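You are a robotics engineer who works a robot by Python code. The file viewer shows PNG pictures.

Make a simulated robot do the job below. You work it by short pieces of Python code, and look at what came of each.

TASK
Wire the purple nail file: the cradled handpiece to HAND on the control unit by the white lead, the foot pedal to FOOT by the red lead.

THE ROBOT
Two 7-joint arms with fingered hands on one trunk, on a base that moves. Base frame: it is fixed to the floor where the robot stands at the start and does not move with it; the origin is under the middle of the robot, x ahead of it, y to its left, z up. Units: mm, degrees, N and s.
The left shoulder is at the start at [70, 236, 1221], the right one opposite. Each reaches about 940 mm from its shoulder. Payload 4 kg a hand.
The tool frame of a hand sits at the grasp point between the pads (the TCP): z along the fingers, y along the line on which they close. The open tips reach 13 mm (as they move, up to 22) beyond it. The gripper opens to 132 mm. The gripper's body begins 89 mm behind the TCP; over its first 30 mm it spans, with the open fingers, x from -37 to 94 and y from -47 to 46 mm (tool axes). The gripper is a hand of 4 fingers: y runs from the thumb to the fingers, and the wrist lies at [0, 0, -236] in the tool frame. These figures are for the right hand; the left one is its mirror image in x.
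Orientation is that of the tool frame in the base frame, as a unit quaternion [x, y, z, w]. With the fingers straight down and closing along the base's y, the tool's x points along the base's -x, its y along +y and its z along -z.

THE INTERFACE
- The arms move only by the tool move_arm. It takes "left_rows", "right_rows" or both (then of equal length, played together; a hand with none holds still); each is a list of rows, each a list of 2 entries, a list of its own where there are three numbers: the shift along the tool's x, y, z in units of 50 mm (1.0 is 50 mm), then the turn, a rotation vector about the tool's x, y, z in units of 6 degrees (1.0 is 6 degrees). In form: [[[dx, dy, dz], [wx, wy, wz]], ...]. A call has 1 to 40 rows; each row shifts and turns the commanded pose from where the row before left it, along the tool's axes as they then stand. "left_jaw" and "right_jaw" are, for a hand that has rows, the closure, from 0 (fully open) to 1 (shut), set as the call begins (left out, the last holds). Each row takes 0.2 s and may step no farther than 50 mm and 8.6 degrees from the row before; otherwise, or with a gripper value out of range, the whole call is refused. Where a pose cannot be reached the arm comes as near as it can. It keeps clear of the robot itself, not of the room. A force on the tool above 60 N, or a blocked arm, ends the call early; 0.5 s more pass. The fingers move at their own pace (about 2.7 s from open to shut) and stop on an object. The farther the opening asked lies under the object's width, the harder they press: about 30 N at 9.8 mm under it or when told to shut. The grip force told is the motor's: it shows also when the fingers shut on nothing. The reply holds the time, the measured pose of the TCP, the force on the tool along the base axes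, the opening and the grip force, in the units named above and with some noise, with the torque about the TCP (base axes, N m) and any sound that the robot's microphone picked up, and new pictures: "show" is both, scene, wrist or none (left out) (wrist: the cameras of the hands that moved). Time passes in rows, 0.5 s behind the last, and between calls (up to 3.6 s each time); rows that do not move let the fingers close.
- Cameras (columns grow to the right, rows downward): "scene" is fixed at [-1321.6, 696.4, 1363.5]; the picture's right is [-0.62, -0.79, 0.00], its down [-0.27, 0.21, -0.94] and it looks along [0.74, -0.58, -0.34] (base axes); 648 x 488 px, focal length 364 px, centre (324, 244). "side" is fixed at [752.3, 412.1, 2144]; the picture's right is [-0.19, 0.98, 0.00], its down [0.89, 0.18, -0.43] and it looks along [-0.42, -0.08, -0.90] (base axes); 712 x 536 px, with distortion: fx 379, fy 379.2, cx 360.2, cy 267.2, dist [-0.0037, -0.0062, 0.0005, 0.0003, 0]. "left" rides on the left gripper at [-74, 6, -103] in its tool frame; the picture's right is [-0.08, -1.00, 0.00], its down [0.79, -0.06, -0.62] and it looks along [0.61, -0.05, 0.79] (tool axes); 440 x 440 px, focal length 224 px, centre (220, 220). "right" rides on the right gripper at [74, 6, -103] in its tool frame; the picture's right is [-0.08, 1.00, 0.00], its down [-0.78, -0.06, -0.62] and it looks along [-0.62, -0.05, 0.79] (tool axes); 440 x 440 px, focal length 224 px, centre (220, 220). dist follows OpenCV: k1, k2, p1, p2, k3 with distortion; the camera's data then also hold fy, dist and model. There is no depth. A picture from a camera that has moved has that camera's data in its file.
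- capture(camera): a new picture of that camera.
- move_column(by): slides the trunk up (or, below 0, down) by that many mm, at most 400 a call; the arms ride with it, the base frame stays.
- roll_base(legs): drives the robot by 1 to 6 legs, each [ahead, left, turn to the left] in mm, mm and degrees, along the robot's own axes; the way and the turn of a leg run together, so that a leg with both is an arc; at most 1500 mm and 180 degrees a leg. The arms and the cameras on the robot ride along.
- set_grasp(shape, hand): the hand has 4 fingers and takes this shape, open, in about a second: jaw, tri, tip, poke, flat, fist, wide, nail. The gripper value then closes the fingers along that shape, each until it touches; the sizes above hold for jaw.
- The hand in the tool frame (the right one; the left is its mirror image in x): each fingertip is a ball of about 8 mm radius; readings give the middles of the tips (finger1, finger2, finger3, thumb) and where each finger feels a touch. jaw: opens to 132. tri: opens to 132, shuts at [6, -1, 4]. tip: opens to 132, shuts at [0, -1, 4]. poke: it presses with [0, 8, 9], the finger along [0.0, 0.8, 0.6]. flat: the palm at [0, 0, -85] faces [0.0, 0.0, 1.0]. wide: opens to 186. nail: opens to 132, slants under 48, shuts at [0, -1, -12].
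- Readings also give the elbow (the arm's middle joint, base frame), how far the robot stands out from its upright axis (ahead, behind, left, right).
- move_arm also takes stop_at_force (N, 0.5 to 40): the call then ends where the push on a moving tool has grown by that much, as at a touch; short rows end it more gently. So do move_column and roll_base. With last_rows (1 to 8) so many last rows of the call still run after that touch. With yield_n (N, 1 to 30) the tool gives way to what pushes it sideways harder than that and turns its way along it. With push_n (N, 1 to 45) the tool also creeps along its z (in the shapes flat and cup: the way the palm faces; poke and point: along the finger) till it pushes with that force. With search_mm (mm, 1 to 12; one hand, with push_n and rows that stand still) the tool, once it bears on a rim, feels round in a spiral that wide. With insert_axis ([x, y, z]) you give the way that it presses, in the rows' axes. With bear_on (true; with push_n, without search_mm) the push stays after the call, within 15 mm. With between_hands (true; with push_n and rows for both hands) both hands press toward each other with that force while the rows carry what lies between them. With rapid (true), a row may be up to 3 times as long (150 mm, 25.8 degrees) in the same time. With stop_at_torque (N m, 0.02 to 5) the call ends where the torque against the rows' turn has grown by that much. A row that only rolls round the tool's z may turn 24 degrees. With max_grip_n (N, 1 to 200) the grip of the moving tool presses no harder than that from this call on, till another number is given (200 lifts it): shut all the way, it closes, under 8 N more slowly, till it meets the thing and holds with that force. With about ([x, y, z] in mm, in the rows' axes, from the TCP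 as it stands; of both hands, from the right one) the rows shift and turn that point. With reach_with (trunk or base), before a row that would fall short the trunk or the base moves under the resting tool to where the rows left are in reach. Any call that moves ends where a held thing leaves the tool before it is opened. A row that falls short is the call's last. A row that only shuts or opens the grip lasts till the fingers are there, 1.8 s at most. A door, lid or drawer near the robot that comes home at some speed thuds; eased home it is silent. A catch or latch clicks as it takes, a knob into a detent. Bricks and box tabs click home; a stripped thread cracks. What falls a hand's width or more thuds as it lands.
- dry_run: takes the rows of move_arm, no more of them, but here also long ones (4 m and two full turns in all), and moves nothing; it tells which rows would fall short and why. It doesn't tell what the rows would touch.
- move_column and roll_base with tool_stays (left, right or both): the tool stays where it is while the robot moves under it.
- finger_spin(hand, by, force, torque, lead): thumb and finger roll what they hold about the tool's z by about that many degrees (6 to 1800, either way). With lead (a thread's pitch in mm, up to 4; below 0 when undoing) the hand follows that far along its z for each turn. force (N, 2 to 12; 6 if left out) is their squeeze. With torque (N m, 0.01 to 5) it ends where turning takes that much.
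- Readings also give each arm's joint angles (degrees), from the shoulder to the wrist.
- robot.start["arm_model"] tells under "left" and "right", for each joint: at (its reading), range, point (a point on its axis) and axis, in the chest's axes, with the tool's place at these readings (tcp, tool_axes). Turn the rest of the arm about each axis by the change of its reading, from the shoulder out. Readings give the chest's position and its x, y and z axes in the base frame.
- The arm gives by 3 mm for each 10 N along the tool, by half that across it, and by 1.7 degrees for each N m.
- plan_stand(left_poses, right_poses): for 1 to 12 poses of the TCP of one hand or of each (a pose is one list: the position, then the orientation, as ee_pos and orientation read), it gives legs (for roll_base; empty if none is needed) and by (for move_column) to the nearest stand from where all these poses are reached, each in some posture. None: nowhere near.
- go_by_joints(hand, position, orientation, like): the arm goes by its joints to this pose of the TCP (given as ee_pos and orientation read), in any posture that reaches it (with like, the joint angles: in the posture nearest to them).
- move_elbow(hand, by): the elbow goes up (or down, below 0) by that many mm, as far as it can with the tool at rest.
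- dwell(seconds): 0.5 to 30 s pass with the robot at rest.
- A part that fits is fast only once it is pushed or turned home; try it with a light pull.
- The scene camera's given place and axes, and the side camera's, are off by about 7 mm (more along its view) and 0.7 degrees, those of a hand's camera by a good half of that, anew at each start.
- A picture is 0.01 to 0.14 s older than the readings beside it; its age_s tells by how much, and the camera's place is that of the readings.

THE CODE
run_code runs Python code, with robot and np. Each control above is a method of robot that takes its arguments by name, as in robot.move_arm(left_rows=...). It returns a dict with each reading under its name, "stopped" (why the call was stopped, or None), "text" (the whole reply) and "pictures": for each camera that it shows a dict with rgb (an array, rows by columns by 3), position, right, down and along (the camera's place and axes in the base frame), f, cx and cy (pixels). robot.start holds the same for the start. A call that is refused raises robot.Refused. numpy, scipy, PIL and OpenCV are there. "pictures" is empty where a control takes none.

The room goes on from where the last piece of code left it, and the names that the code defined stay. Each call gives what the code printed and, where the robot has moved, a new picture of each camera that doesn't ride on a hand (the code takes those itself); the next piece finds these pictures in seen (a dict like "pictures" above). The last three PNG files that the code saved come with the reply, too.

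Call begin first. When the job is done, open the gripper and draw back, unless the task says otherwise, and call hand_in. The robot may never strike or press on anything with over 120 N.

Request:
begin()

```text
The code runs in /workdir/runs/start0.
t: 0.0
left_ee_pos: [430.7, 514.2, 1088.8]
left_orientation: [0.0, 1.0, -0.002, -0.001]
left_wrist_force: [-0.1, 1.5, 0.0]
left_torque: [-0.01, -0.02, 0.02]
left_opening: 131.7
left_gripper_force: 0.1
left_shape: jaw
left_fingertips: [[-23.7, 74.7, 4.8], [0.3, 74.7, 5.3], [22.7, 74.8, 5.2], [0.0, -76.2, 4.5]]
left_joint angles: [-9.0, 127.5, 6.0, 101.8, -76.2, 34.9, -158.7]
left_elbow: [134.7, 510.6, 1428.5]
right_ee_pos: [557.7, 51.7, 1041.5]
right_orientation: [0.0, 1.0, 0.0, -0.001]
right_wrist_force: [-0.2, 0.3, -0.1]
right_torque: [-0.02, -0.01, 0.02]
right_opening: 131.8
right_gripper_force: 0.1
right_shape: jaw
right_fingertips: [[22.8, 75.0, 5.0], [-0.8, 74.1, 4.9], [-23.4, 73.9, 4.5], [-0.3, -74.6, 4.1]]
right_joint angles: [115.5, -3.0, -105.8, 69.9, -83.1, 29.6, 71.2]
right_elbow: [387.8, -187.8, 1362.1]
trunk travel left (down, up): [-700.0, 240.0]
robot x, y, heading: [2.4, 3.6, 0.2]
stands out: [608.0, 288.0, 598.0, 294.0]
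chest position: [2.9, 2.6, 1221.6]
chest axes: [[1.0, 0.0, -0.0033], [0.0, 1.0, -0.0021], [0.0033, 0.0021, 1.0]]
at 0 s; pictures: scene, side
```

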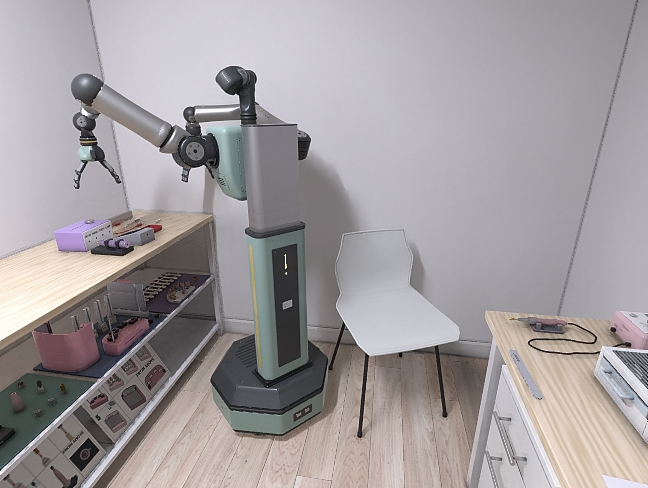

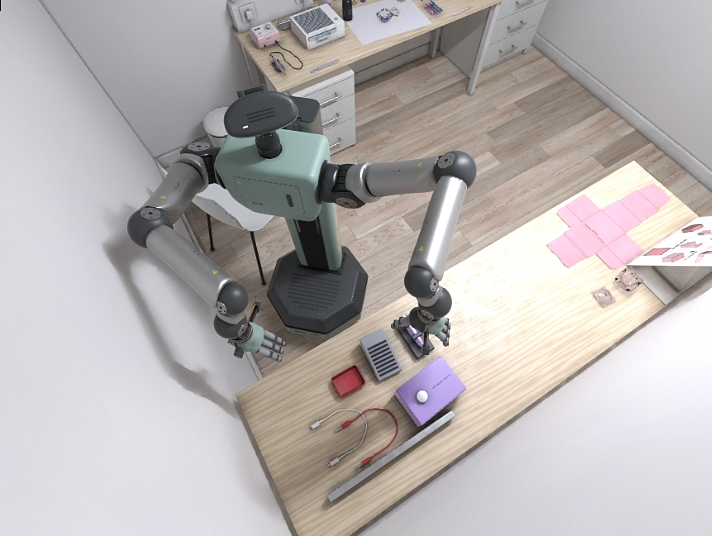

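```python
import numpy as np, cv2
from PIL import Image
print(robot.start.keys())
print(robot.start['arm_model'])
P={}
for c in ['left','right','side','scene']:
    r=robot.capture(camera=c)
    P[c]=r['pictures'][c]
    print(c,{k:v for k,v in P[c].items() if k!='rgb'})
def save(name,img,s=1):
    if s!=1: img=cv2.resize(img,None,fx=s,fy=s,interpolation=cv2.INTER_CUBIC)
    Image.fromarray(img).save(name)
save('l.png',P['left']['rgb'],2)
save('r.png',P['right']['rgb'],2)
save('s.png',P['side']['rgb'][290:520,280:500],4)
```

```text
dict_keys(['stopped', 'text', 't', 'left_ee_pos', 'left_orientation', 'left_wrist_force', 'left_torque', 'left_opening', 'left_gripper_force', 'left_shape', 'left_fingertips', 'left_joint angles', 'left_elbow', 'right_ee_pos', 'right_orientation', 'right_wrist_force', 'right_torque', 'right_opening', 'right_gripper_force', 'right_shape', 'right_fingertips', 'right_joint angles', 'right_elbow', 'trunk travel left (down, up)', 'robot x, y, heading', 'stands out', 'chest position', 'chest axes', 'pictures', 'arm_model'])
{'left': {'at': [-8.95, 127.51, 6.05, 101.82, -76.19, 34.92, -158.69], 'range': [[-66.0, 170.0], [-23.0, 147.0], [-147.0, 147.0], [2.0, 144.0], [-84.0, 84.0], [-115.0, 115.0], [-172.0, 172.0]], 'point': [[66.0, 159.7, 0.8], [66.0, 233.0, 1.0], [75.6, 315.5, 63.9], [129.4, 506.1, 208.4], [406.4, 467.0, 172.9], [423.0, 509.0, 108.8], [423.4, 509.2, 53.8]], 'axis': [[0.0, -1.0, -0.0021], [0.9883, 0.0003, -0.1524], [-0.0928, -0.792, -0.6034], [-0.0161, 0.6072, -0.7944], [-0.2948, -0.7621, -0.5765], [-0.9316, 0.3634, -0.004], [-0.0055, -0.0031, 1.0]], 'slides': [False, False, False, False, False, False, False], 'tcp': [424.4, 509.8, -127.5], 'tool_axes': [[-1.0, -0.0001, -0.0055], [-0.0001, 1.0, 0.0031], [0.0055, 0.0031, -1.0]]}, 'right':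 {'at': [115.54, -3.02, -105.79, 69.94, -83.07, 29.63, 71.23], 'range': [[-66.0, 170.0], [-23.0, 147.0], [-147.0, 147.0], [2.0, 144.0], [-84.0, 84.0], [-115.0, 115.0], [-172.0, 172.0]], 'point': [[66.0, -164.8, 0.2], [66.0, -238.1, 0.0], [159.7, -232.7, 45.2], [380.7, -189.9, 142.3], [512.0, 59.3, 129.9], [549.1, 47.0, 61.8], [549.4, 47.2, 6.8]], 'axis': [[0.0, -1.0, -0.0021], [0.4342, 0.0019, -0.9008], [0.8996, 0.0518, 0.4337], [-0.4307, 0.27, 0.8612], [0.8202, -0.2811, 0.4983], [0.3219, 0.9468, 0.0044], [0.0056, 0.0027, -1.0]], 'slides': [False, False, False, False, False, False, False], 'tcp': [550.4, 47.6, -174.5], 'tool_axes': [[-1.0, 0.0001, -0.0056], [0.0001, 1.0, 0.0027], [0.0056, 0.0027, -1.0]]}}
left {'position': array([ 506.2,  519.4, 1192.5]), 'right': array([ 0.0785, -0.9969,  0.0017]), 'down': array([-0.7841, -0.0607,  0.6176]), 'along': array([-0.6157, -0.0497, -0.7865]), 'f': 223.6, 'cx': 220.0, 'cy': 220.0, 'age_s': 0.085}
right {'position': array([ 483.7,   56.8, 1145.2]), 'right': array([ 0.0762,  0.9971, -0.0036]), 'down': array([ 0.7852, -0.0578,  0.6166]), 'along': array([ 0.6146, -0.0499, -0.7873]), 'f': 223.6, 'cx': 220.0, 'cy': 220.0, 'age_s': 0.094}
side {'position': array([ 752.3,  412.1, 2144. ]), 'right': array([-0.1944,  0.9809,  0.    ]), 'down': array([ 0.887 ,  0.1758, -0.427 ]), 'along': array([-0.4188, -0.083 , -0.9043]), 'f': 379.0, 'cx': 360.2, 'cy': 267.2, 'fy': 379.2, 'dist': array([-0.0037, -0.0062,  0.0005,  0.0003,  0.    ]), 'model': 'radial', 'age_s': 0.093}
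scene {'position': array([-1321.6,   696.4,  1363.5]), 'right': array([-0.6185, -0.7857,  0.    ]), 'down': array([-0.2671,  0.2102, -0.9405]), 'along': array([ 0.739 , -0.5817, -0.3399]), 'f': 364.0, 'cx': 324.0, 'cy': 244.0, 'age_s': 0.088}
at 0 s; pictures: l.png, r.png, s.png
```

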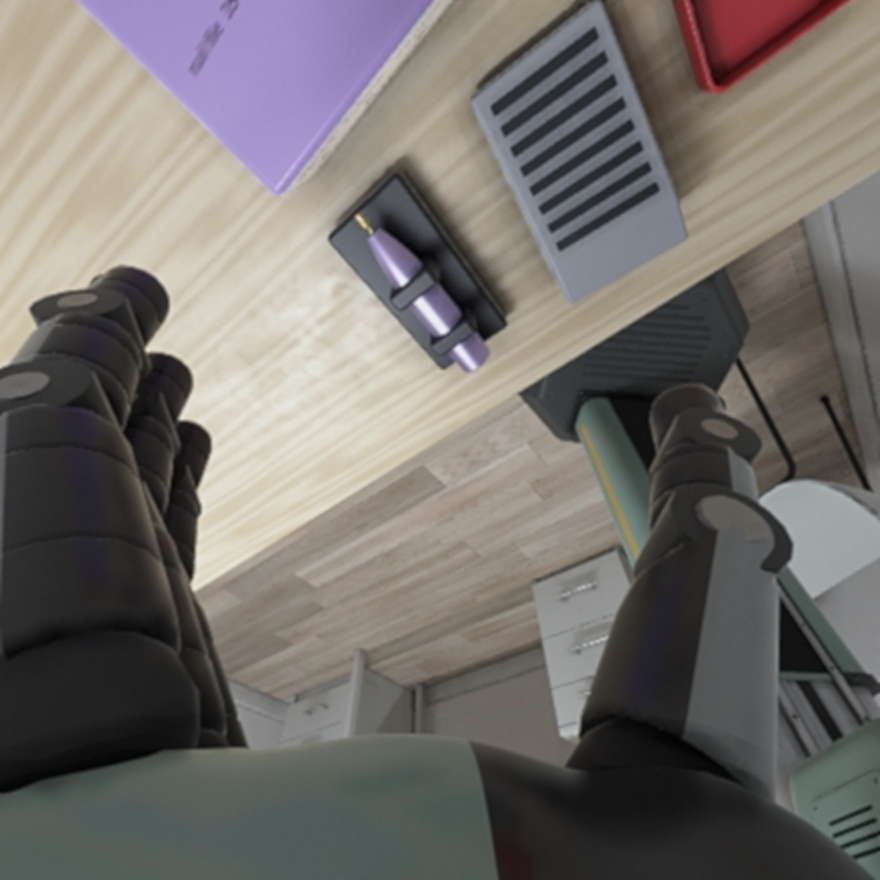

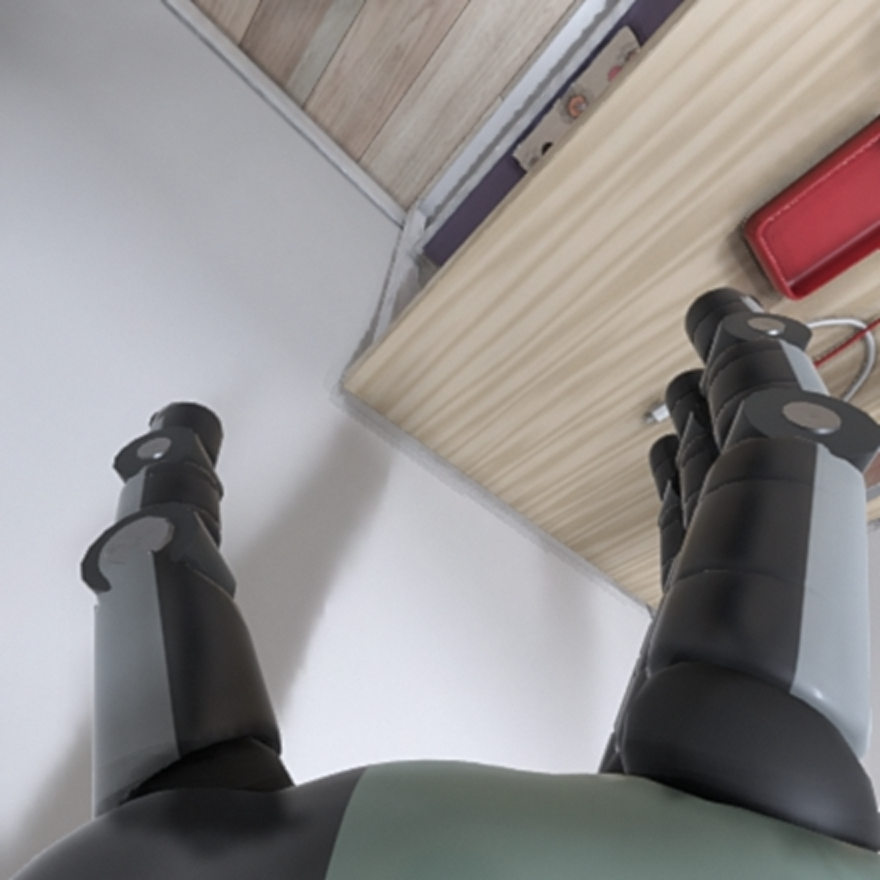

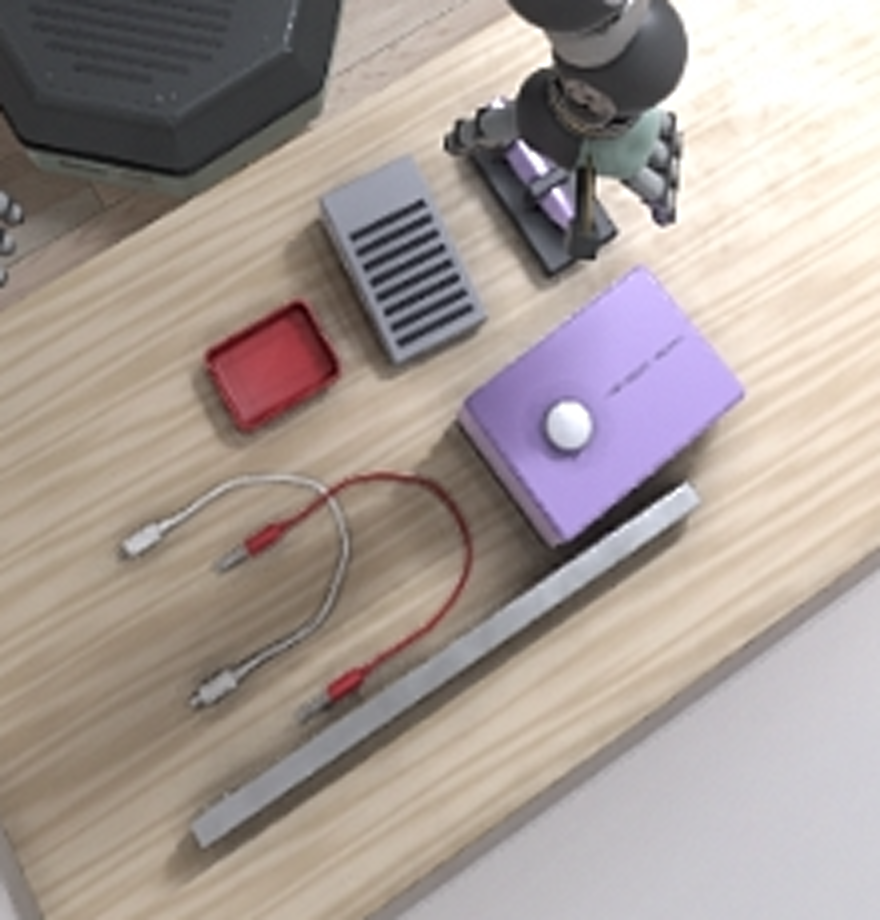

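```python
from scipy.spatial.transform import Rotation as Rot
np.set_printoptions(precision=1,suppress=True,linewidth=160)
def ray(p,u,v):
    x=(u-p['cx'])/p['f']; y=(v-p['cy'])/p.get('fy',p['f'])
    if 'dist' in p:
        K=np.eye(3)
        xy=cv2.undistortPoints(np.array([[[x,y]]],float),K,np.array(p['dist']))[0,0]; x,y=xy
    d=p['along']+x*p['right']+y*p['down']
    return np.array(p['position'],float),d/np.linalg.norm(d)
def proj(p,X):
    d=np.array(X,float)-p['position']
    z=d@p['along']; x=d@p['right']/z; y=d@p['down']/z
    if 'dist' in p:
        k1,k2,p1,p2,k3=p['dist']; r2=x*x+y*y; s=1+k1*r2+k2*r2*r2+k3*r2**3
        x,y=x*s+2*p1*x*y+p2*(r2+2*x*x), y*s+p1*(r2+2*y*y)+2*p2*x*y
    return np.array([p['cx']+p['f']*x,p['cy']+p.get('fy',p['f'])*y]).T
def tri(*obs):
    A=np.zeros((3,3));b=np.zeros(3);R=[]
    for p,u,v in obs:
        o,d=ray(p,u,v);M=np.eye(3)-np.outer(d,d);A+=M;b+=M@o;R.append((o,M))
    X=np.linalg.solve(A,b)
    return X,[round(float(np.linalg.norm(M@(X-o))),1) for o,M in R]
def onz(p,u,v,z):
    o,d=ray(p,u,v); return o+d*(z-o[2])/d[2]
S=lambda u,v:(P['side'],280+u/4-.375,290+v/4-.375)
L=lambda u,v:(P['left'],u/2,v/2)
print('unit corner',tri(S(640,268),L(280,192)))
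print('pedal',tri(S(410,157),L(572,303)),tri(S(322,200),L(686,235)),tri(S(486,316),L(474,97)),tri(S(398,362),L(598,0)))
print('cradle',tri(S(616,230),L(330,238)),tri(S(552,274),L(396,172)))
print('tray',tri(S(302,302),L(712,90)))
print('counter corner',tri((P['side'],236,396),(P['right'],171,192)), tri((P['side'],236,396),(P['scene'],213,215)))
save('sc.png',P['scene']['rgb'][190:290,40:220],5)
```

```text
unit corner (array([444. , 615. , 884.8]), [5.7, 5.7])
pedal (array([385.6, 414. , 875.1]), [5.6, 5.6]) (array([437.3, 348.9, 875.6]), [5.7, 5.7]) (array([503.5, 499.3, 889.1]), [1.3, 1.3]) (array([548.8, 436.2, 859.5]), [1.8, 1.8])
cradle (array([383.1, 612.4, 754.1]), [7.4, 7.4]) (array([476.8, 536.9, 968.2]), [1.1, 1.1])
tray (array([515.5, 348.7, 841. ]), [3.9, 3.9])
counter corner (array([683.7, -40. , 796.2]), [8.4, 8.4]) (array([679.6, -45. , 801. ]), [15.2, 15.2])
at 0 s; pictures: sc.png
```

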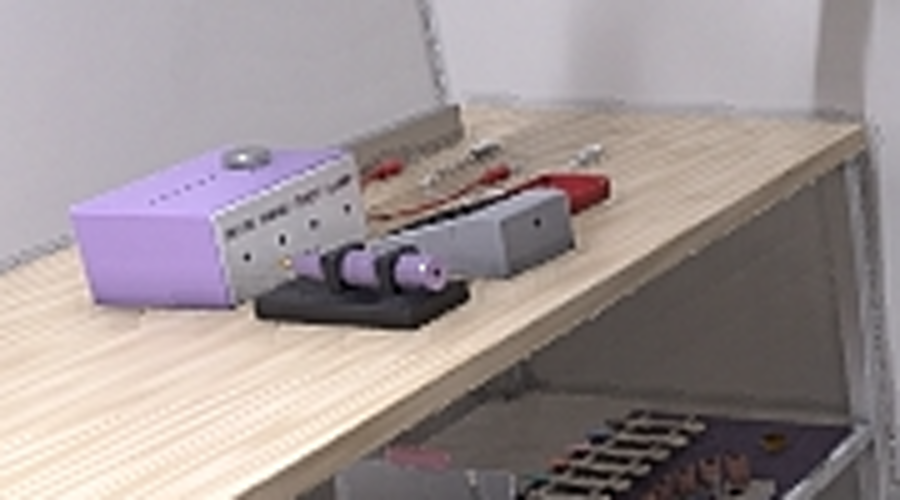

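```python
for z in [790,810,830]:
    a=onz(P['side'],236,396,z); b=onz(P['side'],635,162,z)
    a2=onz(P['left'],100,293,z); b2=onz(P['left'],439,87,z)
    a3=onz(P['right'],171,192,z); b3=onz(P['right'],347,0,z)
    a4=onz(P['scene'],213,215,z); b4=onz(P['scene'],0,338,z)
    for q,w in [(a,b),(b2,a2),(a3,b3),(a4,b4)]:
        d=(w-q)/np.linalg.norm(w-q); n=np.array([d[1],-d[0],0])
        print(z,q,w,round(np.degrees(np.arctan2(n[1],n[0])),1),round(q@n,1))
```

```text
790 [683.2 -33.1 790. ] [-640.6 1415.9  790. ] 42.4 482.1
790 [480.9 173.6 790. ] [-121.7  839.2  790. ] 42.2 473.0
790 [689.1 -50.6 790. ] [454.5 202.7 790. ] 42.8 471.2
790 [732.2 -80.3 790. ] [-120.5  865.6  790. ] 42.0 490.1
810 [684.2 -26.6 810. ] [-620.1 1401.1  810. ] 42.4 487.3
810 [482.2 190.7 810. ] [-90.5 823.4 810. ] 42.2 485.5
810 [677.6 -44.6 810. ] [456.2 194.5 810. ] 42.8 466.8
810 [660.5 -53.2 810. ] [-162.4  859.7  810. ] 42.0 455.0
830 [685.3 -20.  830. ] [-599.5 1386.3  830. ] 42.4 492.4
830 [483.4 207.9 830. ] [-59.3 807.5 830. ] 42.2 497.9
830 [666.  -38.5 830. ] [457.8 186.2 830. ] 42.8 462.4
830 [588.9 -26.1 830. ] [-204.2  853.8  830. ] 42.0 419.9
at 0 s; pictures: none, as the robot has not moved
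```

```python
TH=np.radians(42.4)
RC=Rot.from_euler('z',TH).as_matrix()  # counter->base
toC=lambda X: np.array(X,float)@RC
toB=lambda X: RC@np.array(X,float)
for n,(u,v,z) in dict(chair=(262,222,450),chairleg=(263,284,0),w1=(314,425,800),w2=(332,464,800),r1=(337,431,800),r2=(357,468,800),unit=(440,357,880),unit2=(395,392,880),rail=(330,497,830),rail2=(453,413,830)).items():
    print(n,toC(onz(P['side'],u,v,z)))
r=robot.roll_base(legs=[[0,0,42.2],[0,200,0]])
print(r['text'])
```

```text
chair [-341.4  -93.4  450. ]
chairleg [-243.8 -247.4    0. ]
w1 [ 701.3 -300.1  800. ]
w2 [ 830.9 -305.5  800. ]
r1 [ 756.  -244.5  800. ]
r2 [ 881.3 -243.8  800. ]
unit [741.6 162.  880. ]
unit2 [757.1 -26.9 880. ]
rail [ 904.4 -351.4  830. ]
rail2 [906.1 105.1 830. ]
t: 4.1
left_ee_pos: [-163.8, 822.0, 1086.7]
left_orientation: [-0.36, 0.933, -0.002, -0.001]
left_wrist_force: [-0.6, 0.2, -0.1]
left_torque: [-0.07, -0.01, -0.02]
left_opening: 131.7
left_gripper_force: 0.0
left_shape: jaw
left_fingertips: [[-23.7, 74.7, 4.8], [0.3, 74.7, 5.3], [22.7, 74.8, 5.2], [0.0, -76.2, 4.5]]
left_joint angles: [-9.1, 127.5, 6.0, 101.7, -76.2, 35.0, -158.8]
left_elbow: [-379.2, 618.7, 1426.3]
right_ee_pos: [240.0, 564.0, 1042.3]
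right_orientation: [-0.36, 0.933, -0.003, 0.0]
right_wrist_force: [0.2, 0.8, -0.1]
right_torque: [0.01, 0.0, 0.0]
right_opening: 131.8
right_gripper_force: 0.0
right_shape: jaw
right_fingertips: [[22.8, 75.0, 5.0], [-0.8, 74.1, 4.9], [-23.4, 73.9, 4.5], [-0.3, -74.6, 4.1]]
right_joint angles: [115.6, -3.2, -105.9, 69.7, -83.2, 29.8, 71.1]
right_elbow: [273.2, 273.6, 1362.3]
trunk travel left (down, up): [-700.0, 240.0]
robot x, y, heading: [-138.1, 147.3, 42.1]
stands out: [609.0, 288.0, 599.0, 292.0]
chest position: [-136.1, 155.8, 1220.5]
chest axes: [[0.7406, 0.672, -0.0034], [-0.672, 0.7406, -0.0034], [0.0002, 0.0047, 1.0]]
at 4 s; pictures: scene, side
```

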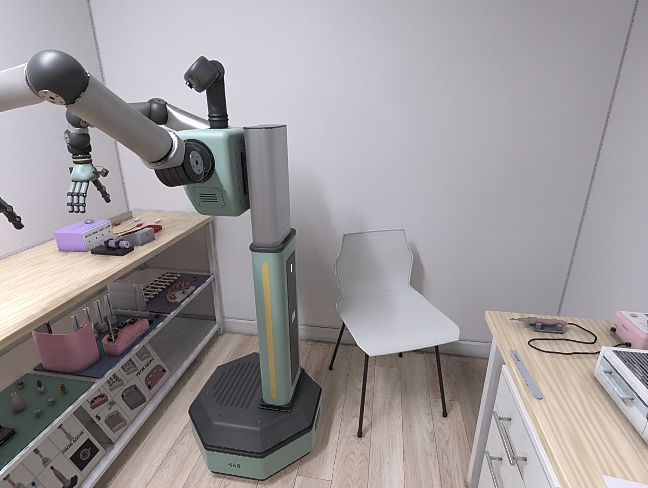

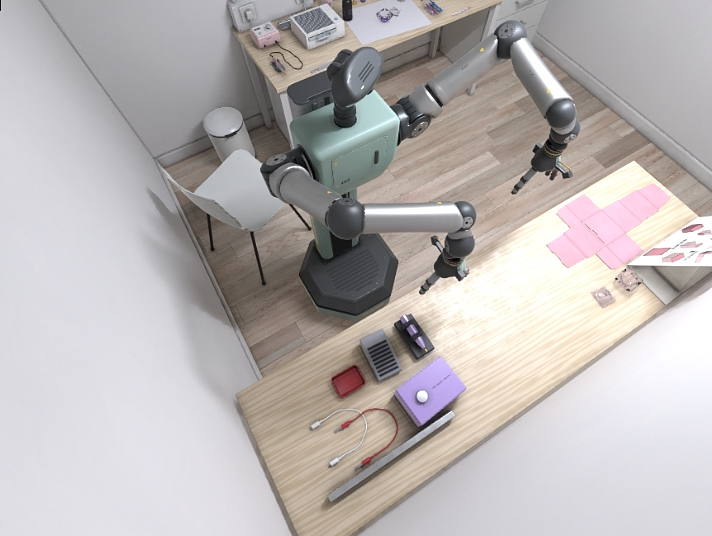

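```python
D=np.diag([-1.,1,-1])
def ori(yaw=0,tilt=0,roll=0,spin=0):
    # counter frame: yaw about z, tilt fingers forward, roll about forward axis, spin about tool z
    return Rot.from_euler('z',yaw,degrees=True).as_matrix()@Rot.from_euler('x',roll,degrees=True).as_matrix()@Rot.from_euler('y',-tilt,degrees=True).as_matrix()@D@Rot.from_euler('z',spin,degrees=True).as_matrix()
last=r
def upd(r):
    global last
    last=r; return r
def pose(h,r=None):
    r=r or last
    return toC(r[h+'_ee_pos']), RC.T@Rot.from_quat(r[h+'_orientation']).as_matrix()
def mkrows(p0,R0,p1,R1,step=40,astep=7,n=None):
    p1=np.array(p1,float)
    rv=Rot.from_matrix(R0.T@R1).as_rotvec()
    if n is None: n=max(1,int(np.ceil(max(np.linalg.norm(p1-p0)/step,np.degrees(np.linalg.norm(rv))/astep))))
    rows=[];R=R0.copy()
    for i in range(n):
        rows.append([list(map(float,R.T@(p1-p0)/n/50)),list(map(float,np.degrees(rv)/n/6))])
        R=R@Rot.from_rotvec(rv/n).as_matrix()
    return rows
Z=[[0,0,0],[0,0,0]]
def brief(h,r=None):
    r=r or last
    p,R=pose(h,r)
    print(h,'t',r['t'],'p',p,'z',np.round(R[:,2],3).tolist(),'y',np.round(R[:,1],3).tolist(),'F',toC(r[h+'_wrist_force']),'T',np.round(toC(r[h+'_torque']),2).tolist(),'open',r[h+'_opening'],'gf',r[h+'_gripper_force'],'elb',toC(r[h+'_elbow']),'stop',r['stopped'])
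def goto(h,p,R=None,step=40,astep=7,jaw=None,hold=0,quiet=False,**kw):
    p0,R0=pose(h)
    if R is None:R=R0
    rows=mkrows(p0,R0,p,R,step,astep)+[Z]*hold
    while rows:
        a={h+'_rows':rows[:40]}; rows=rows[40:]
        if jaw is not None:a[h+'_jaw']=jaw
        r=upd(robot.move_arm(**a,**kw))
        if r['stopped']:break
    if not quiet: brief(h)
    return r
def dry(h,*wps):
    p0,R0=pose(h);rows=[]
    for p,R in wps:
        rows+=mkrows(p0,R0,p,R,100,15);p0,R0=np.array(p,float),R
    r=robot.dry_run(**{h+'_rows':rows}); print(r['text'])
def cam(c):
    p=dict(robot.capture(camera=c)['pictures'][c]); return conv(p)
def conv(p):
    p=dict(p)
    for k in ['position','right','down','along']: p[k]=toC(p[k])
    return p
brief('left');brief('right')
dry('right',([540,70,960],ori(0,25)))
```

```text
left t 4.1 p [ 433.3  717.5 1086.7] z [-0.003, -0.003, -1.0] y [0.004, 1.0, -0.003] F [-0.3  0.6 -0.1] T [-0.06, 0.04, -0.02] open 131.7 gf 0.0 elb [ 137.2  712.6 1426.3] stop None
right t 4.1 p [ 557.5  254.7 1042.3] z [-0.002, -0.006, -1.0] y [0.004, 1.0, -0.006] F [ 0.7  0.5 -0.1] T [0.01, -0.01, 0.0] open 131.8 gf 0.0 elb [ 386.2   17.8 1362.3] stop None
every row is in reach
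right fingertips at the last pose, as now bent (base frame): [[288.0, 455.0, 946.0], [304.0, 470.0, 955.0], [319.0, 484.0, 965.0], [404.0, 359.0, 956.0]]
at 4 s; pictures: scene, side
```

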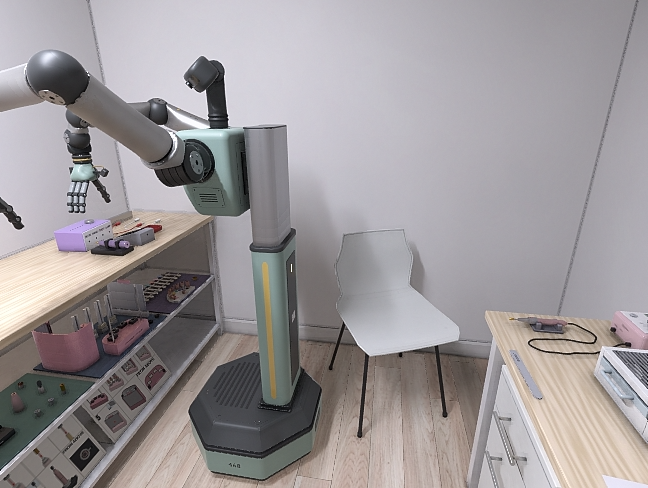

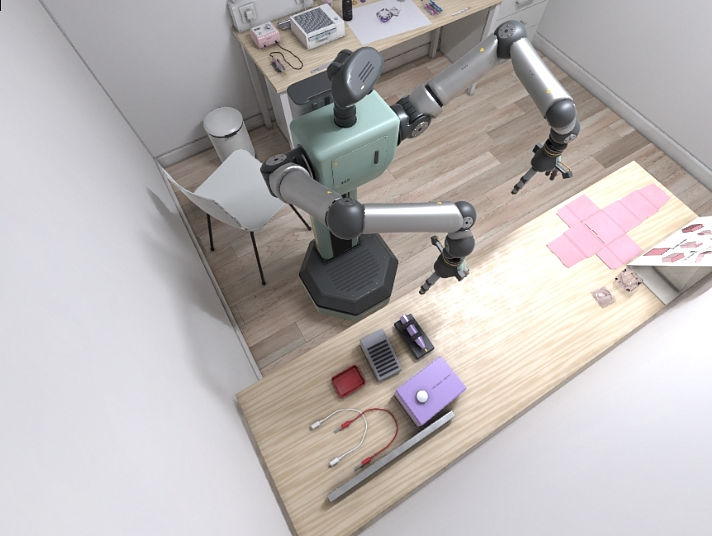

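```python
goto('right',[560,70,950],ori(0,25))
A1=cam('right'); save('a1.png',A1['rgb'],2)
print(last['right_joint angles'])
```

```text
right t 6.5 p [557.3  66.8 952. ] z [0.421, 0.007, -0.907] y [-0.003, 1.0, 0.006] F [ 0.7  0.3 -0.8] T [0.04, -0.01, -0.01] open 131.8 gf 0.1 elb [ 356.5 -192.8 1340.2] stop None
[115.0, 31.4, -117.4, 118.1, -64.9, -12.5, 83.6]
at 7 s; pictures: scene, side, a1.png
```

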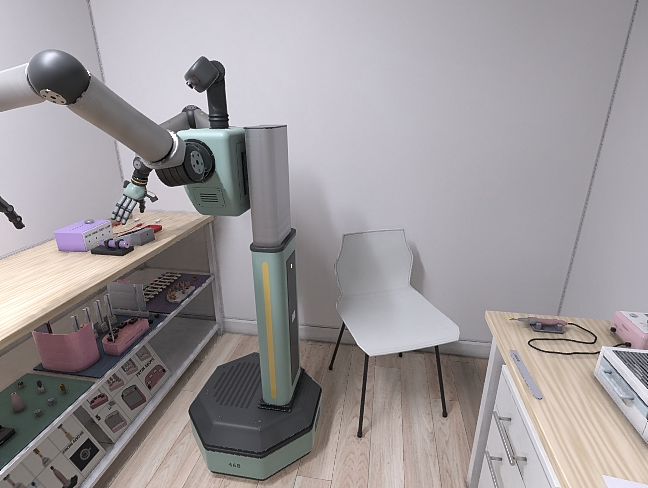

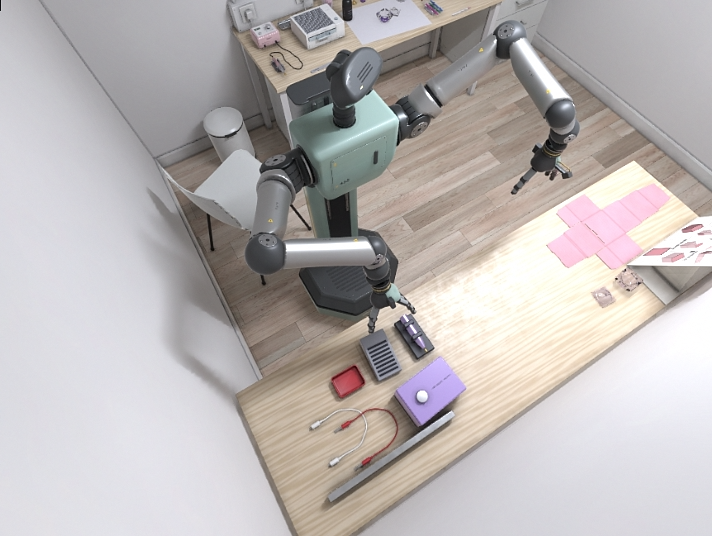

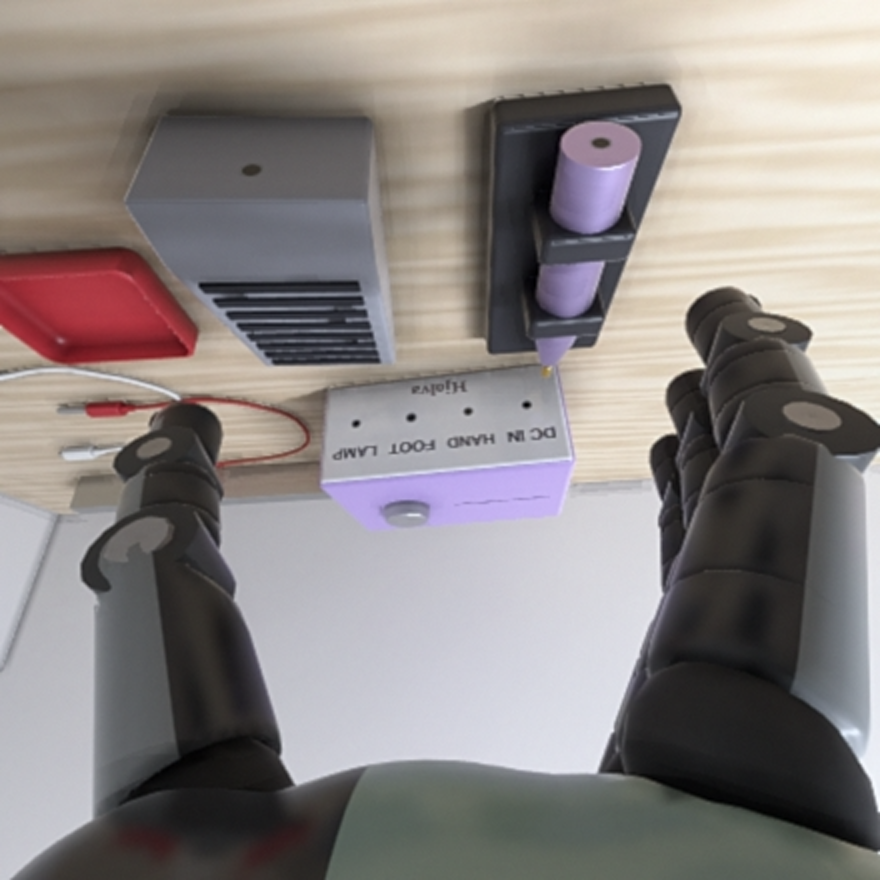

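```python
goto('right',[500,-20,900],ori(15,30))
A2=cam('right'); save('a2.png',A2['rgb'],2)
goto('right',[520,150,900],ori(-15,30))
A3=cam('right'); save('a3.png',A3['rgb'],2)
goto('right',[600,100,950],ori(0,15))
goto('right',[690,60,935],ori(0,5))
A4=cam('right'); save('a4.png',A4['rgb'],2)
print(last['right_joint angles'])
```

```text
right t 7.7 p [504.7 -18.4 897.5] z [0.483, 0.128, -0.866] y [-0.254, 0.967, 0.001] F [0.5 0.8 0.2] T [0.02, -0.01, -0.01] open 131.8 gf 0.1 elb [ 266.7 -314.9 1269.8] stop None
right t 9.2 p [517.3 148.8 899.1] z [0.48, -0.141, -0.866] y [0.265, 0.964, -0.01] F [ 0.7 -0.5  0.7] T [-0.04, 0.01, -0.03] open 131.8 gf 0.1 elb [ 400.3  -43.3 1328.2] stop None
right t 10.5 p [601.1 101.  950.4] z [0.265, 0.011, -0.964] y [-0.009, 1.0, 0.009] F [-0.6 -0.3  0.2] T [0.0, -0.03, 0.0] open 131.8 gf 0.0 elb [ 379.6 -137.8 1343.8] stop None
right t 12.2 p [687.8  59.9 937. ] z [0.085, -0.003, -0.996] y [-0.003, 1.0, -0.003] F [ 0.6 -0.2 -0.6] T [0.02, -0.04, -0.06] open 131.8 gf 0.2 elb [ 404.6  -75.7 1312.5] stop None
[109.0, 10.3, -127.7, 62.2, -64.3, 28.0, 53.3]
at 12 s; pictures: scene, side, a2.png, a3.png, a4.png
```

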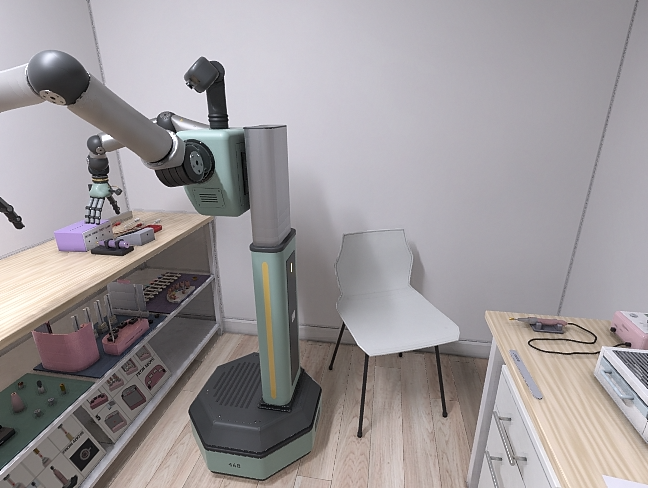

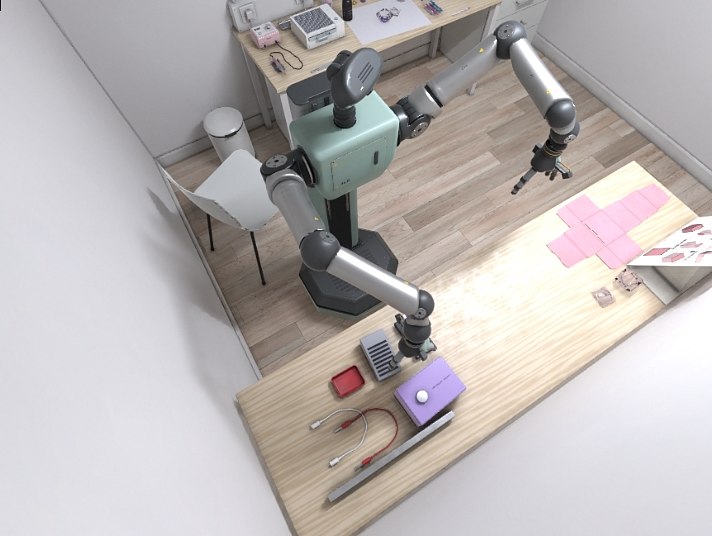

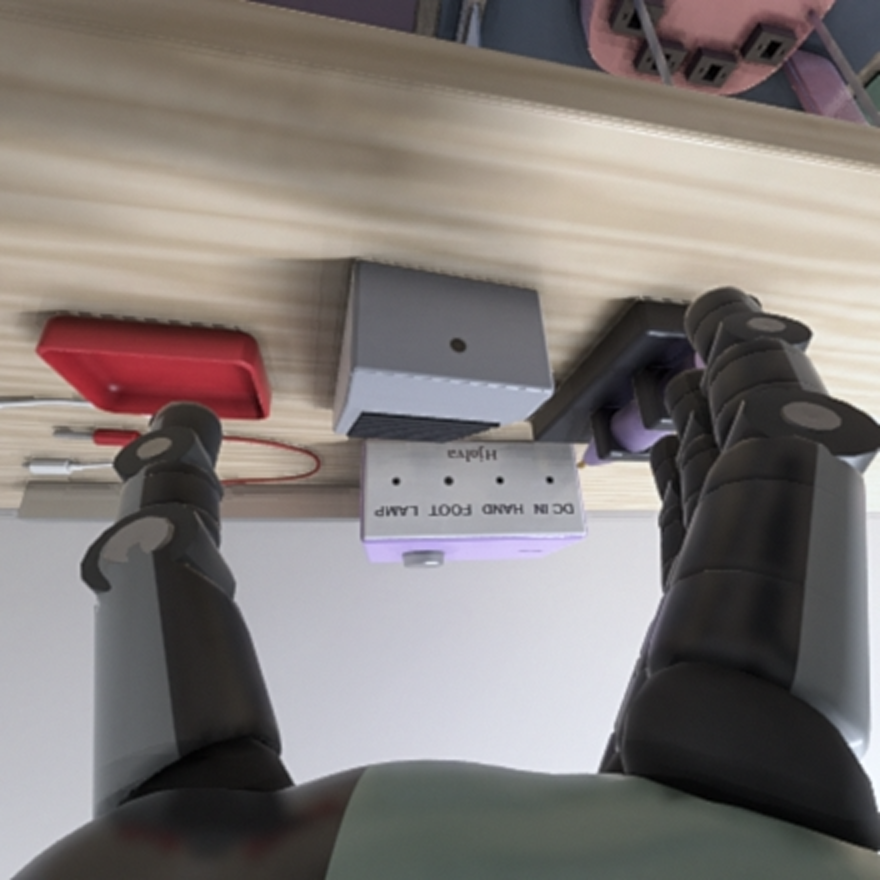

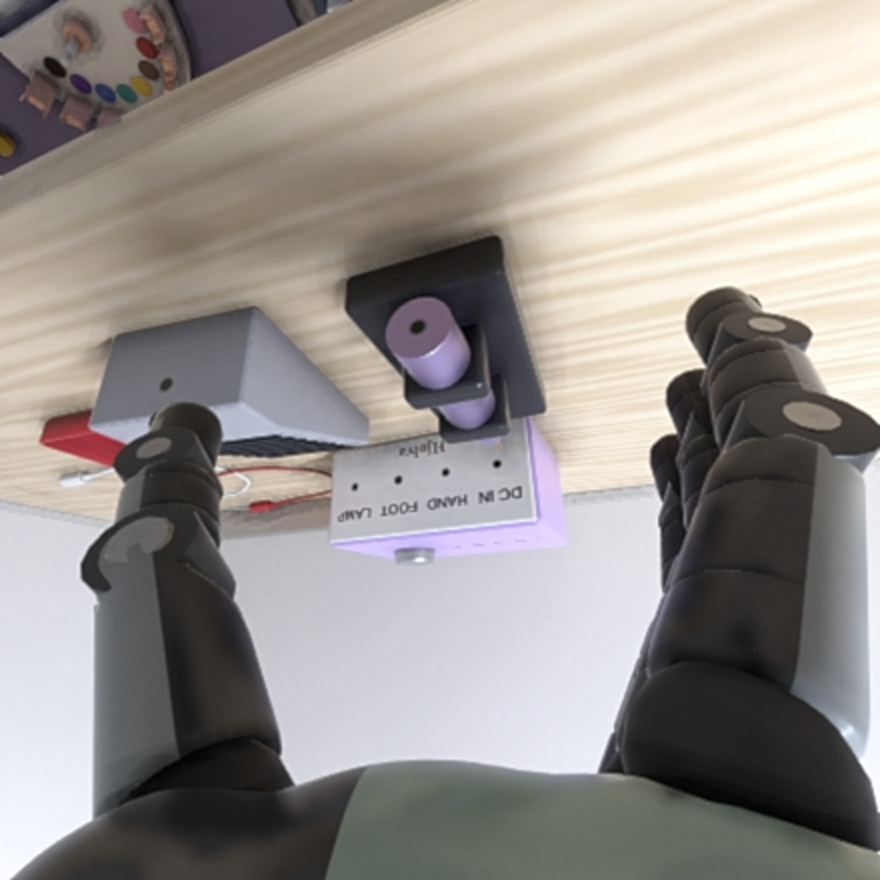

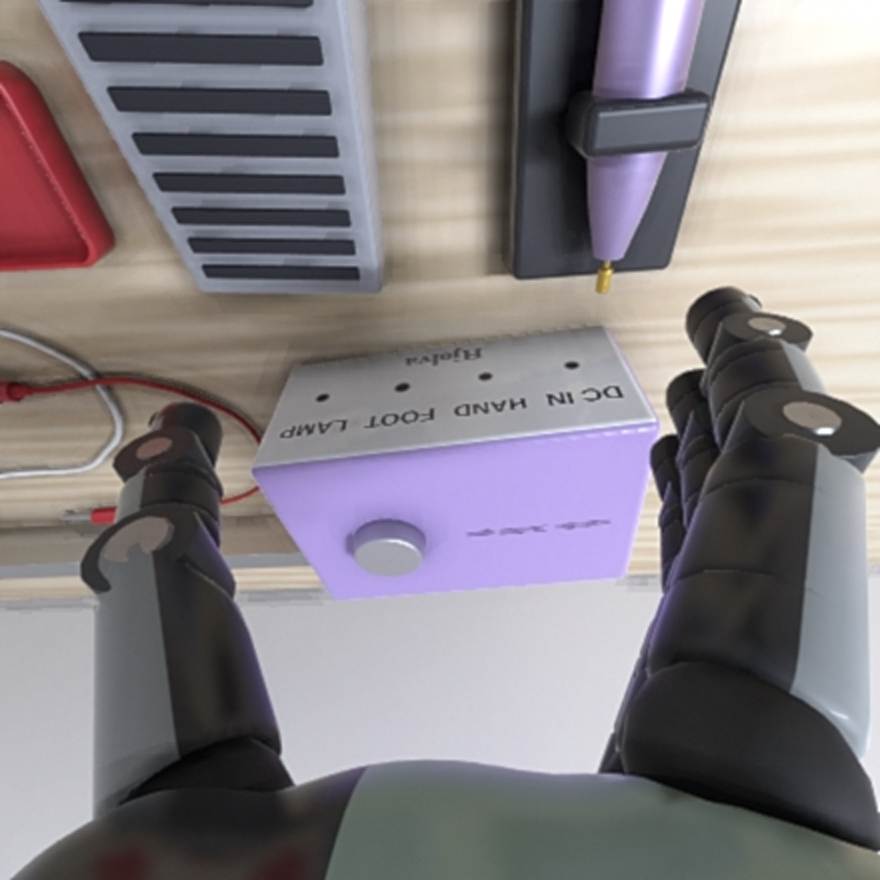

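```python
def blob(p,u,v,rad=5):
    g=p['rgb'].astype(float).mean(2)
    for it in range(3):
        ui,vi=int(round(u)),int(round(v))
        w=g[vi-rad:vi+rad+1,ui-rad:ui+rad+1]
        bg=np.median(np.r_[w[0],w[-1],w[:,0],w[:,-1]])
        m=np.clip(bg-w,0,None); m[m<0.3*m.max()]=0
        yy,xx=np.mgrid[-rad:rad+1,-rad:rad+1]
        u=ui+(m*xx).sum()/m.sum(); v=vi+(m*yy).sum()/m.sum()
    return u+.5,v+.5   # continuous coords (pixel centre at +0.5)
OBS={}
def add(n,p,u,v,b=True,rad=5):
    u,v=u/2,v/2
    if b:u,v=blob(p,u-.5,v-.5,rad)
    OBS.setdefault(n,[]).append((p,u,v))
for n,l in dict(DC=[(527,405),(549,480),(497,464),(572,365)],HAND=[(468,411),(500,480),(445,472),(486,376)],FOOT=[(411,417),(448,481),(398,480),(402,387)],LAMP=[(356,423),(396,481),(354,487),(322,398)],PED=[(252,170),(458,345),(166,384),None],HP=[(601,143),None,(417,327),None]).items():
    for p,q in zip([A1,A2,A3,A4],l):
        if q: add(n,p,*q,rad=7 if n in('PED','HP') else 5)
for n,l in dict(uTR=[(322,483),(361,539),(330,543),(253,468)],uTL=[(574,459),(585,535),(536,519),(658,425)],uBL=[(558,366),None,(528,420),(605,326)],uBR=[(330,387),None,(332,452),(297,364)],pBR=[(165,115),(356,260),(116,334),None],pBL=[(370,119),(537,290),(254,307),None],pTR=[(128,202),(350,368),(91,425),None],pTL=[(368,201),(552,388),(240,402),None],pfR=[(270,364),None,None,(203,292)],pfL=[(393,363),None,None,(380,292)],bit=[(548,376),(580,467),None,(602,293)],cfR=[(488,352),(533,438),None,(515,277)],cfL=[(592,346),None,(546,411),(668,268)]).items():
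    for p,q in zip([A1,A2,A3,A4],l):
        if q: add(n,p,*q,b=False)
for n in OBS: print(n,*tri(*OBS[n]))
goto('right',[720,-120,980],ori(0,0))
goto('right',[770,-250,900],ori(0,-15),hold=2)
A5=cam('right'); save('a5.png',A5['rgb'],2)
print(last['right_joint angles'])
```

```text
DC [734.6 123.5 840.8] [0.8, 1.2, 0.2, 0.7]
HAND [738.2  80.  840.9] [0.7, 1.2, 0.0, 0.7]
FOOT [741.8  36.4 841. ] [0.6, 1.0, 0.1, 0.7]
LAMP [745.5  -7.2 841. ] [0.5, 0.8, 0.2, 0.7]
PED [546.5  -0.1 841.4] [0.8, 0.6, 0.2]
HP [548.9 130.7 840.8] [0.0, 0.0]
uTR [751.1 -33.1 886.6] [0.8, 0.5, 0.5, 0.7]
uTL [735.6 149.5 887. ] [0.9, 0.7, 1.5, 1.4]
uBL [733.6 150.  808.1] [0.7, 0.8, 1.5]
uBR [746.4 -31.6 804. ] [0.4, 1.4, 1.0]
pBR [544.5 -43.4 801.9] [0.4, 0.3, 0.1]
pBL [551.4  42.4 803.4] [0.9, 1.1, 0.3]
pTR [545.7 -44.3 855.8] [0.2, 0.2, 0.3]
pTL [551.7  43.  856.7] [1.0, 0.7, 0.6]
pfR [692.6 -57.8 819.1] [0.9, 0.9]
pfL [698.5  28.9 820.9] [0.4, 0.4]
bit [697.  132.7 841.5] [0.3, 0.8, 0.9]
cfR [696.4  95.9 818.7] [1.0, 1.1, 0.4]
cfL [697.2 167.4 819.9] [1.4, 0.1, 1.3]
right t 14.6 p [ 716.6 -110.5  975.4] z [0.006, -0.0, -1.0] y [0.002, 1.0, -0.0] F [-0.4  0.1 -0.1] T [0.03, -0.03, -0.03] open 131.8 gf 0.1 elb [ 411.1  -69.  1274.8] stop None
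right t 15.2 p [ 719.  -111.7  975.1] z [0.003, 0.003, -1.0] y [-0.001, 1.0, 0.003] F [ 0.2 -0.8 -0.4] T [-0.02, 0.03, 0.01] open 131.8 gf 0.0 elb [ 412.   -68.7 1276.9] stop None
[103.5, 8.9, -144.7, 27.1, -75.3, 52.4, 18.8]
at 15 s; pictures: scene, side, a5.png
```

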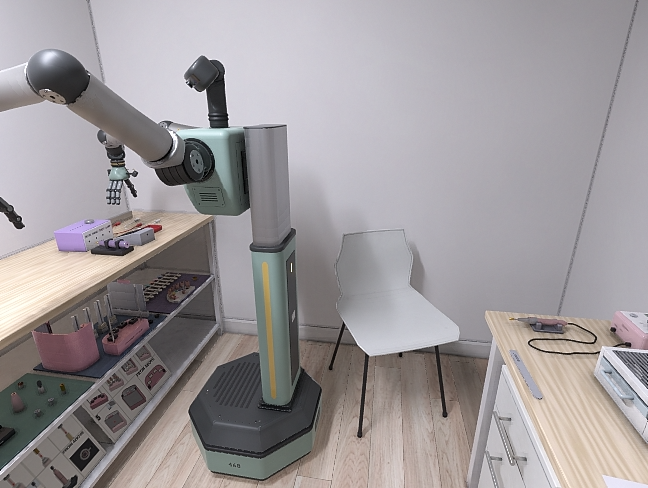

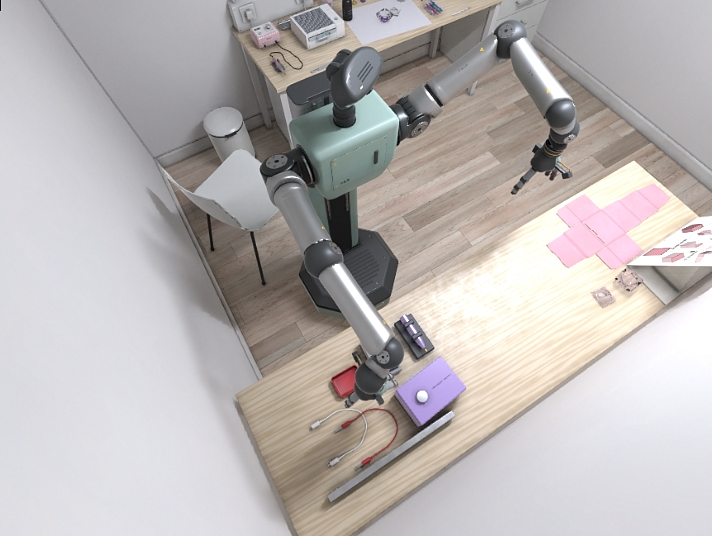

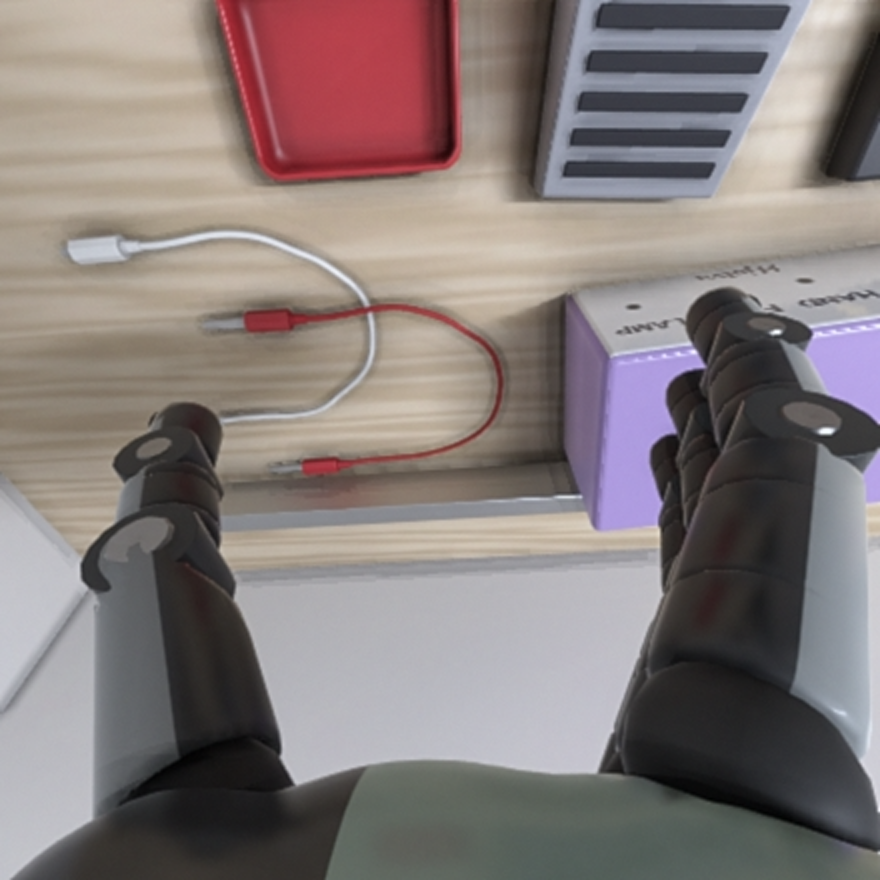

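```python
print(last['text'])
def PQ(p,R): return list(map(float,toB(p)))+list(map(float,Rot.from_matrix(RC@R).as_quat()))
print(robot.plan_stand(right_poses=[PQ([770,-250,900],ori(0,-15)),PQ([760,-230,810],ori(-90,0)),PQ([880,-230,810],ori(-90,0)),PQ([700,40,841],ori(0,0)),PQ([500,0,841],ori(0,0))])['text'])
print(toC(last['robot x, y, heading'][:2]+[0]) if isinstance(last['robot x, y, heading'],list) else last['robot x, y, heading'])
for n,(u,v) in dict(w1tip=(63,251),w1a=(70,251),w1b=(122,248),r1tip=(202,324),r1a=(245,322),r1b=(292,320),r2tip=(269,469),r2a=(303,467),r2b=(339,465)).items():
    print(n,onz(A5,u/2,v/2,808))
```

```text
t: 15.2
left_ee_pos: [-163.5, 820.5, 1086.1]
left_orientation: [-0.36, 0.933, -0.001, -0.001]
left_wrist_force: [0.7, -0.5, 0.3]
left_torque: [0.02, 0.01, 0.03]
left_opening: 131.7
left_gripper_force: 0.0
left_shape: jaw
left_fingertips: [[-23.7, 74.7, 4.8], [0.3, 74.7, 5.3], [22.7, 74.8, 5.2], [0.0, -76.2, 4.5]]
left_joint angles: [-9.0, 127.2, 5.8, 101.8, -76.0, 34.7, -158.8]
left_elbow: [-378.6, 615.7, 1428.1]
right_ee_pos: [606.3, 402.3, 975.1]
right_orientation: [-0.362, 0.932, 0.002, 0.001]
right_wrist_force: [0.7, -0.5, -0.4]
right_torque: [-0.03, 0.01, 0.01]
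right_opening: 131.8
right_gripper_force: 0.0
right_shape: jaw
right_fingertips: [[22.8, 75.0, 5.0], [-0.8, 74.1, 4.9], [-23.4, 73.9, 4.5], [-0.3, -74.6, 4.1]]
right_joint angles: [103.5, 8.9, -144.7, 27.1, -75.3, 52.4, 18.8]
right_elbow: [350.6, 227.1, 1276.9]
right hand out of reach, approached as far as the arm can: row 1 (row 1: joint 3 at its end (1 is at the shoulder); short by 30.0 mm and 3.0 degrees)
right joints allow a turn about the tool's z of: [160.0, -200.0]
trunk travel left (down, up): [-700.0, 240.0]
robot x, y, heading: [-138.1, 147.3, 42.1]
stands out: [768.0, 288.0, 598.0, 400.0]
chest position: [-134.5, 154.4, 1222.4]
chest axes: [[0.7408, 0.6717, -0.0037], [-0.6717, 0.7408, -0.001], [0.0021, 0.0032, 1.0]]
legs: [[150.0, -225.0, 0.0], [0.0, 0.0, 30.0]]
by: 0.0
[ -2.7 201.9   0. ]
w1tip [ 701.2 -329.5  808. ]
w1a [ 701.5 -325.5  808. ]
w1b [ 702.3 -294.7  808. ]
r1tip [ 750.9 -267.7  808. ]
r1a [ 751.8 -239.8  808. ]
r1b [ 752.9 -209.5  808. ]
r2tip [ 876.4 -264.4  808. ]
r2a [ 876.5 -236.2  808. ]
r2b [ 876.7 -206.7  808. ]
at 15 s; pictures: scene, side
```

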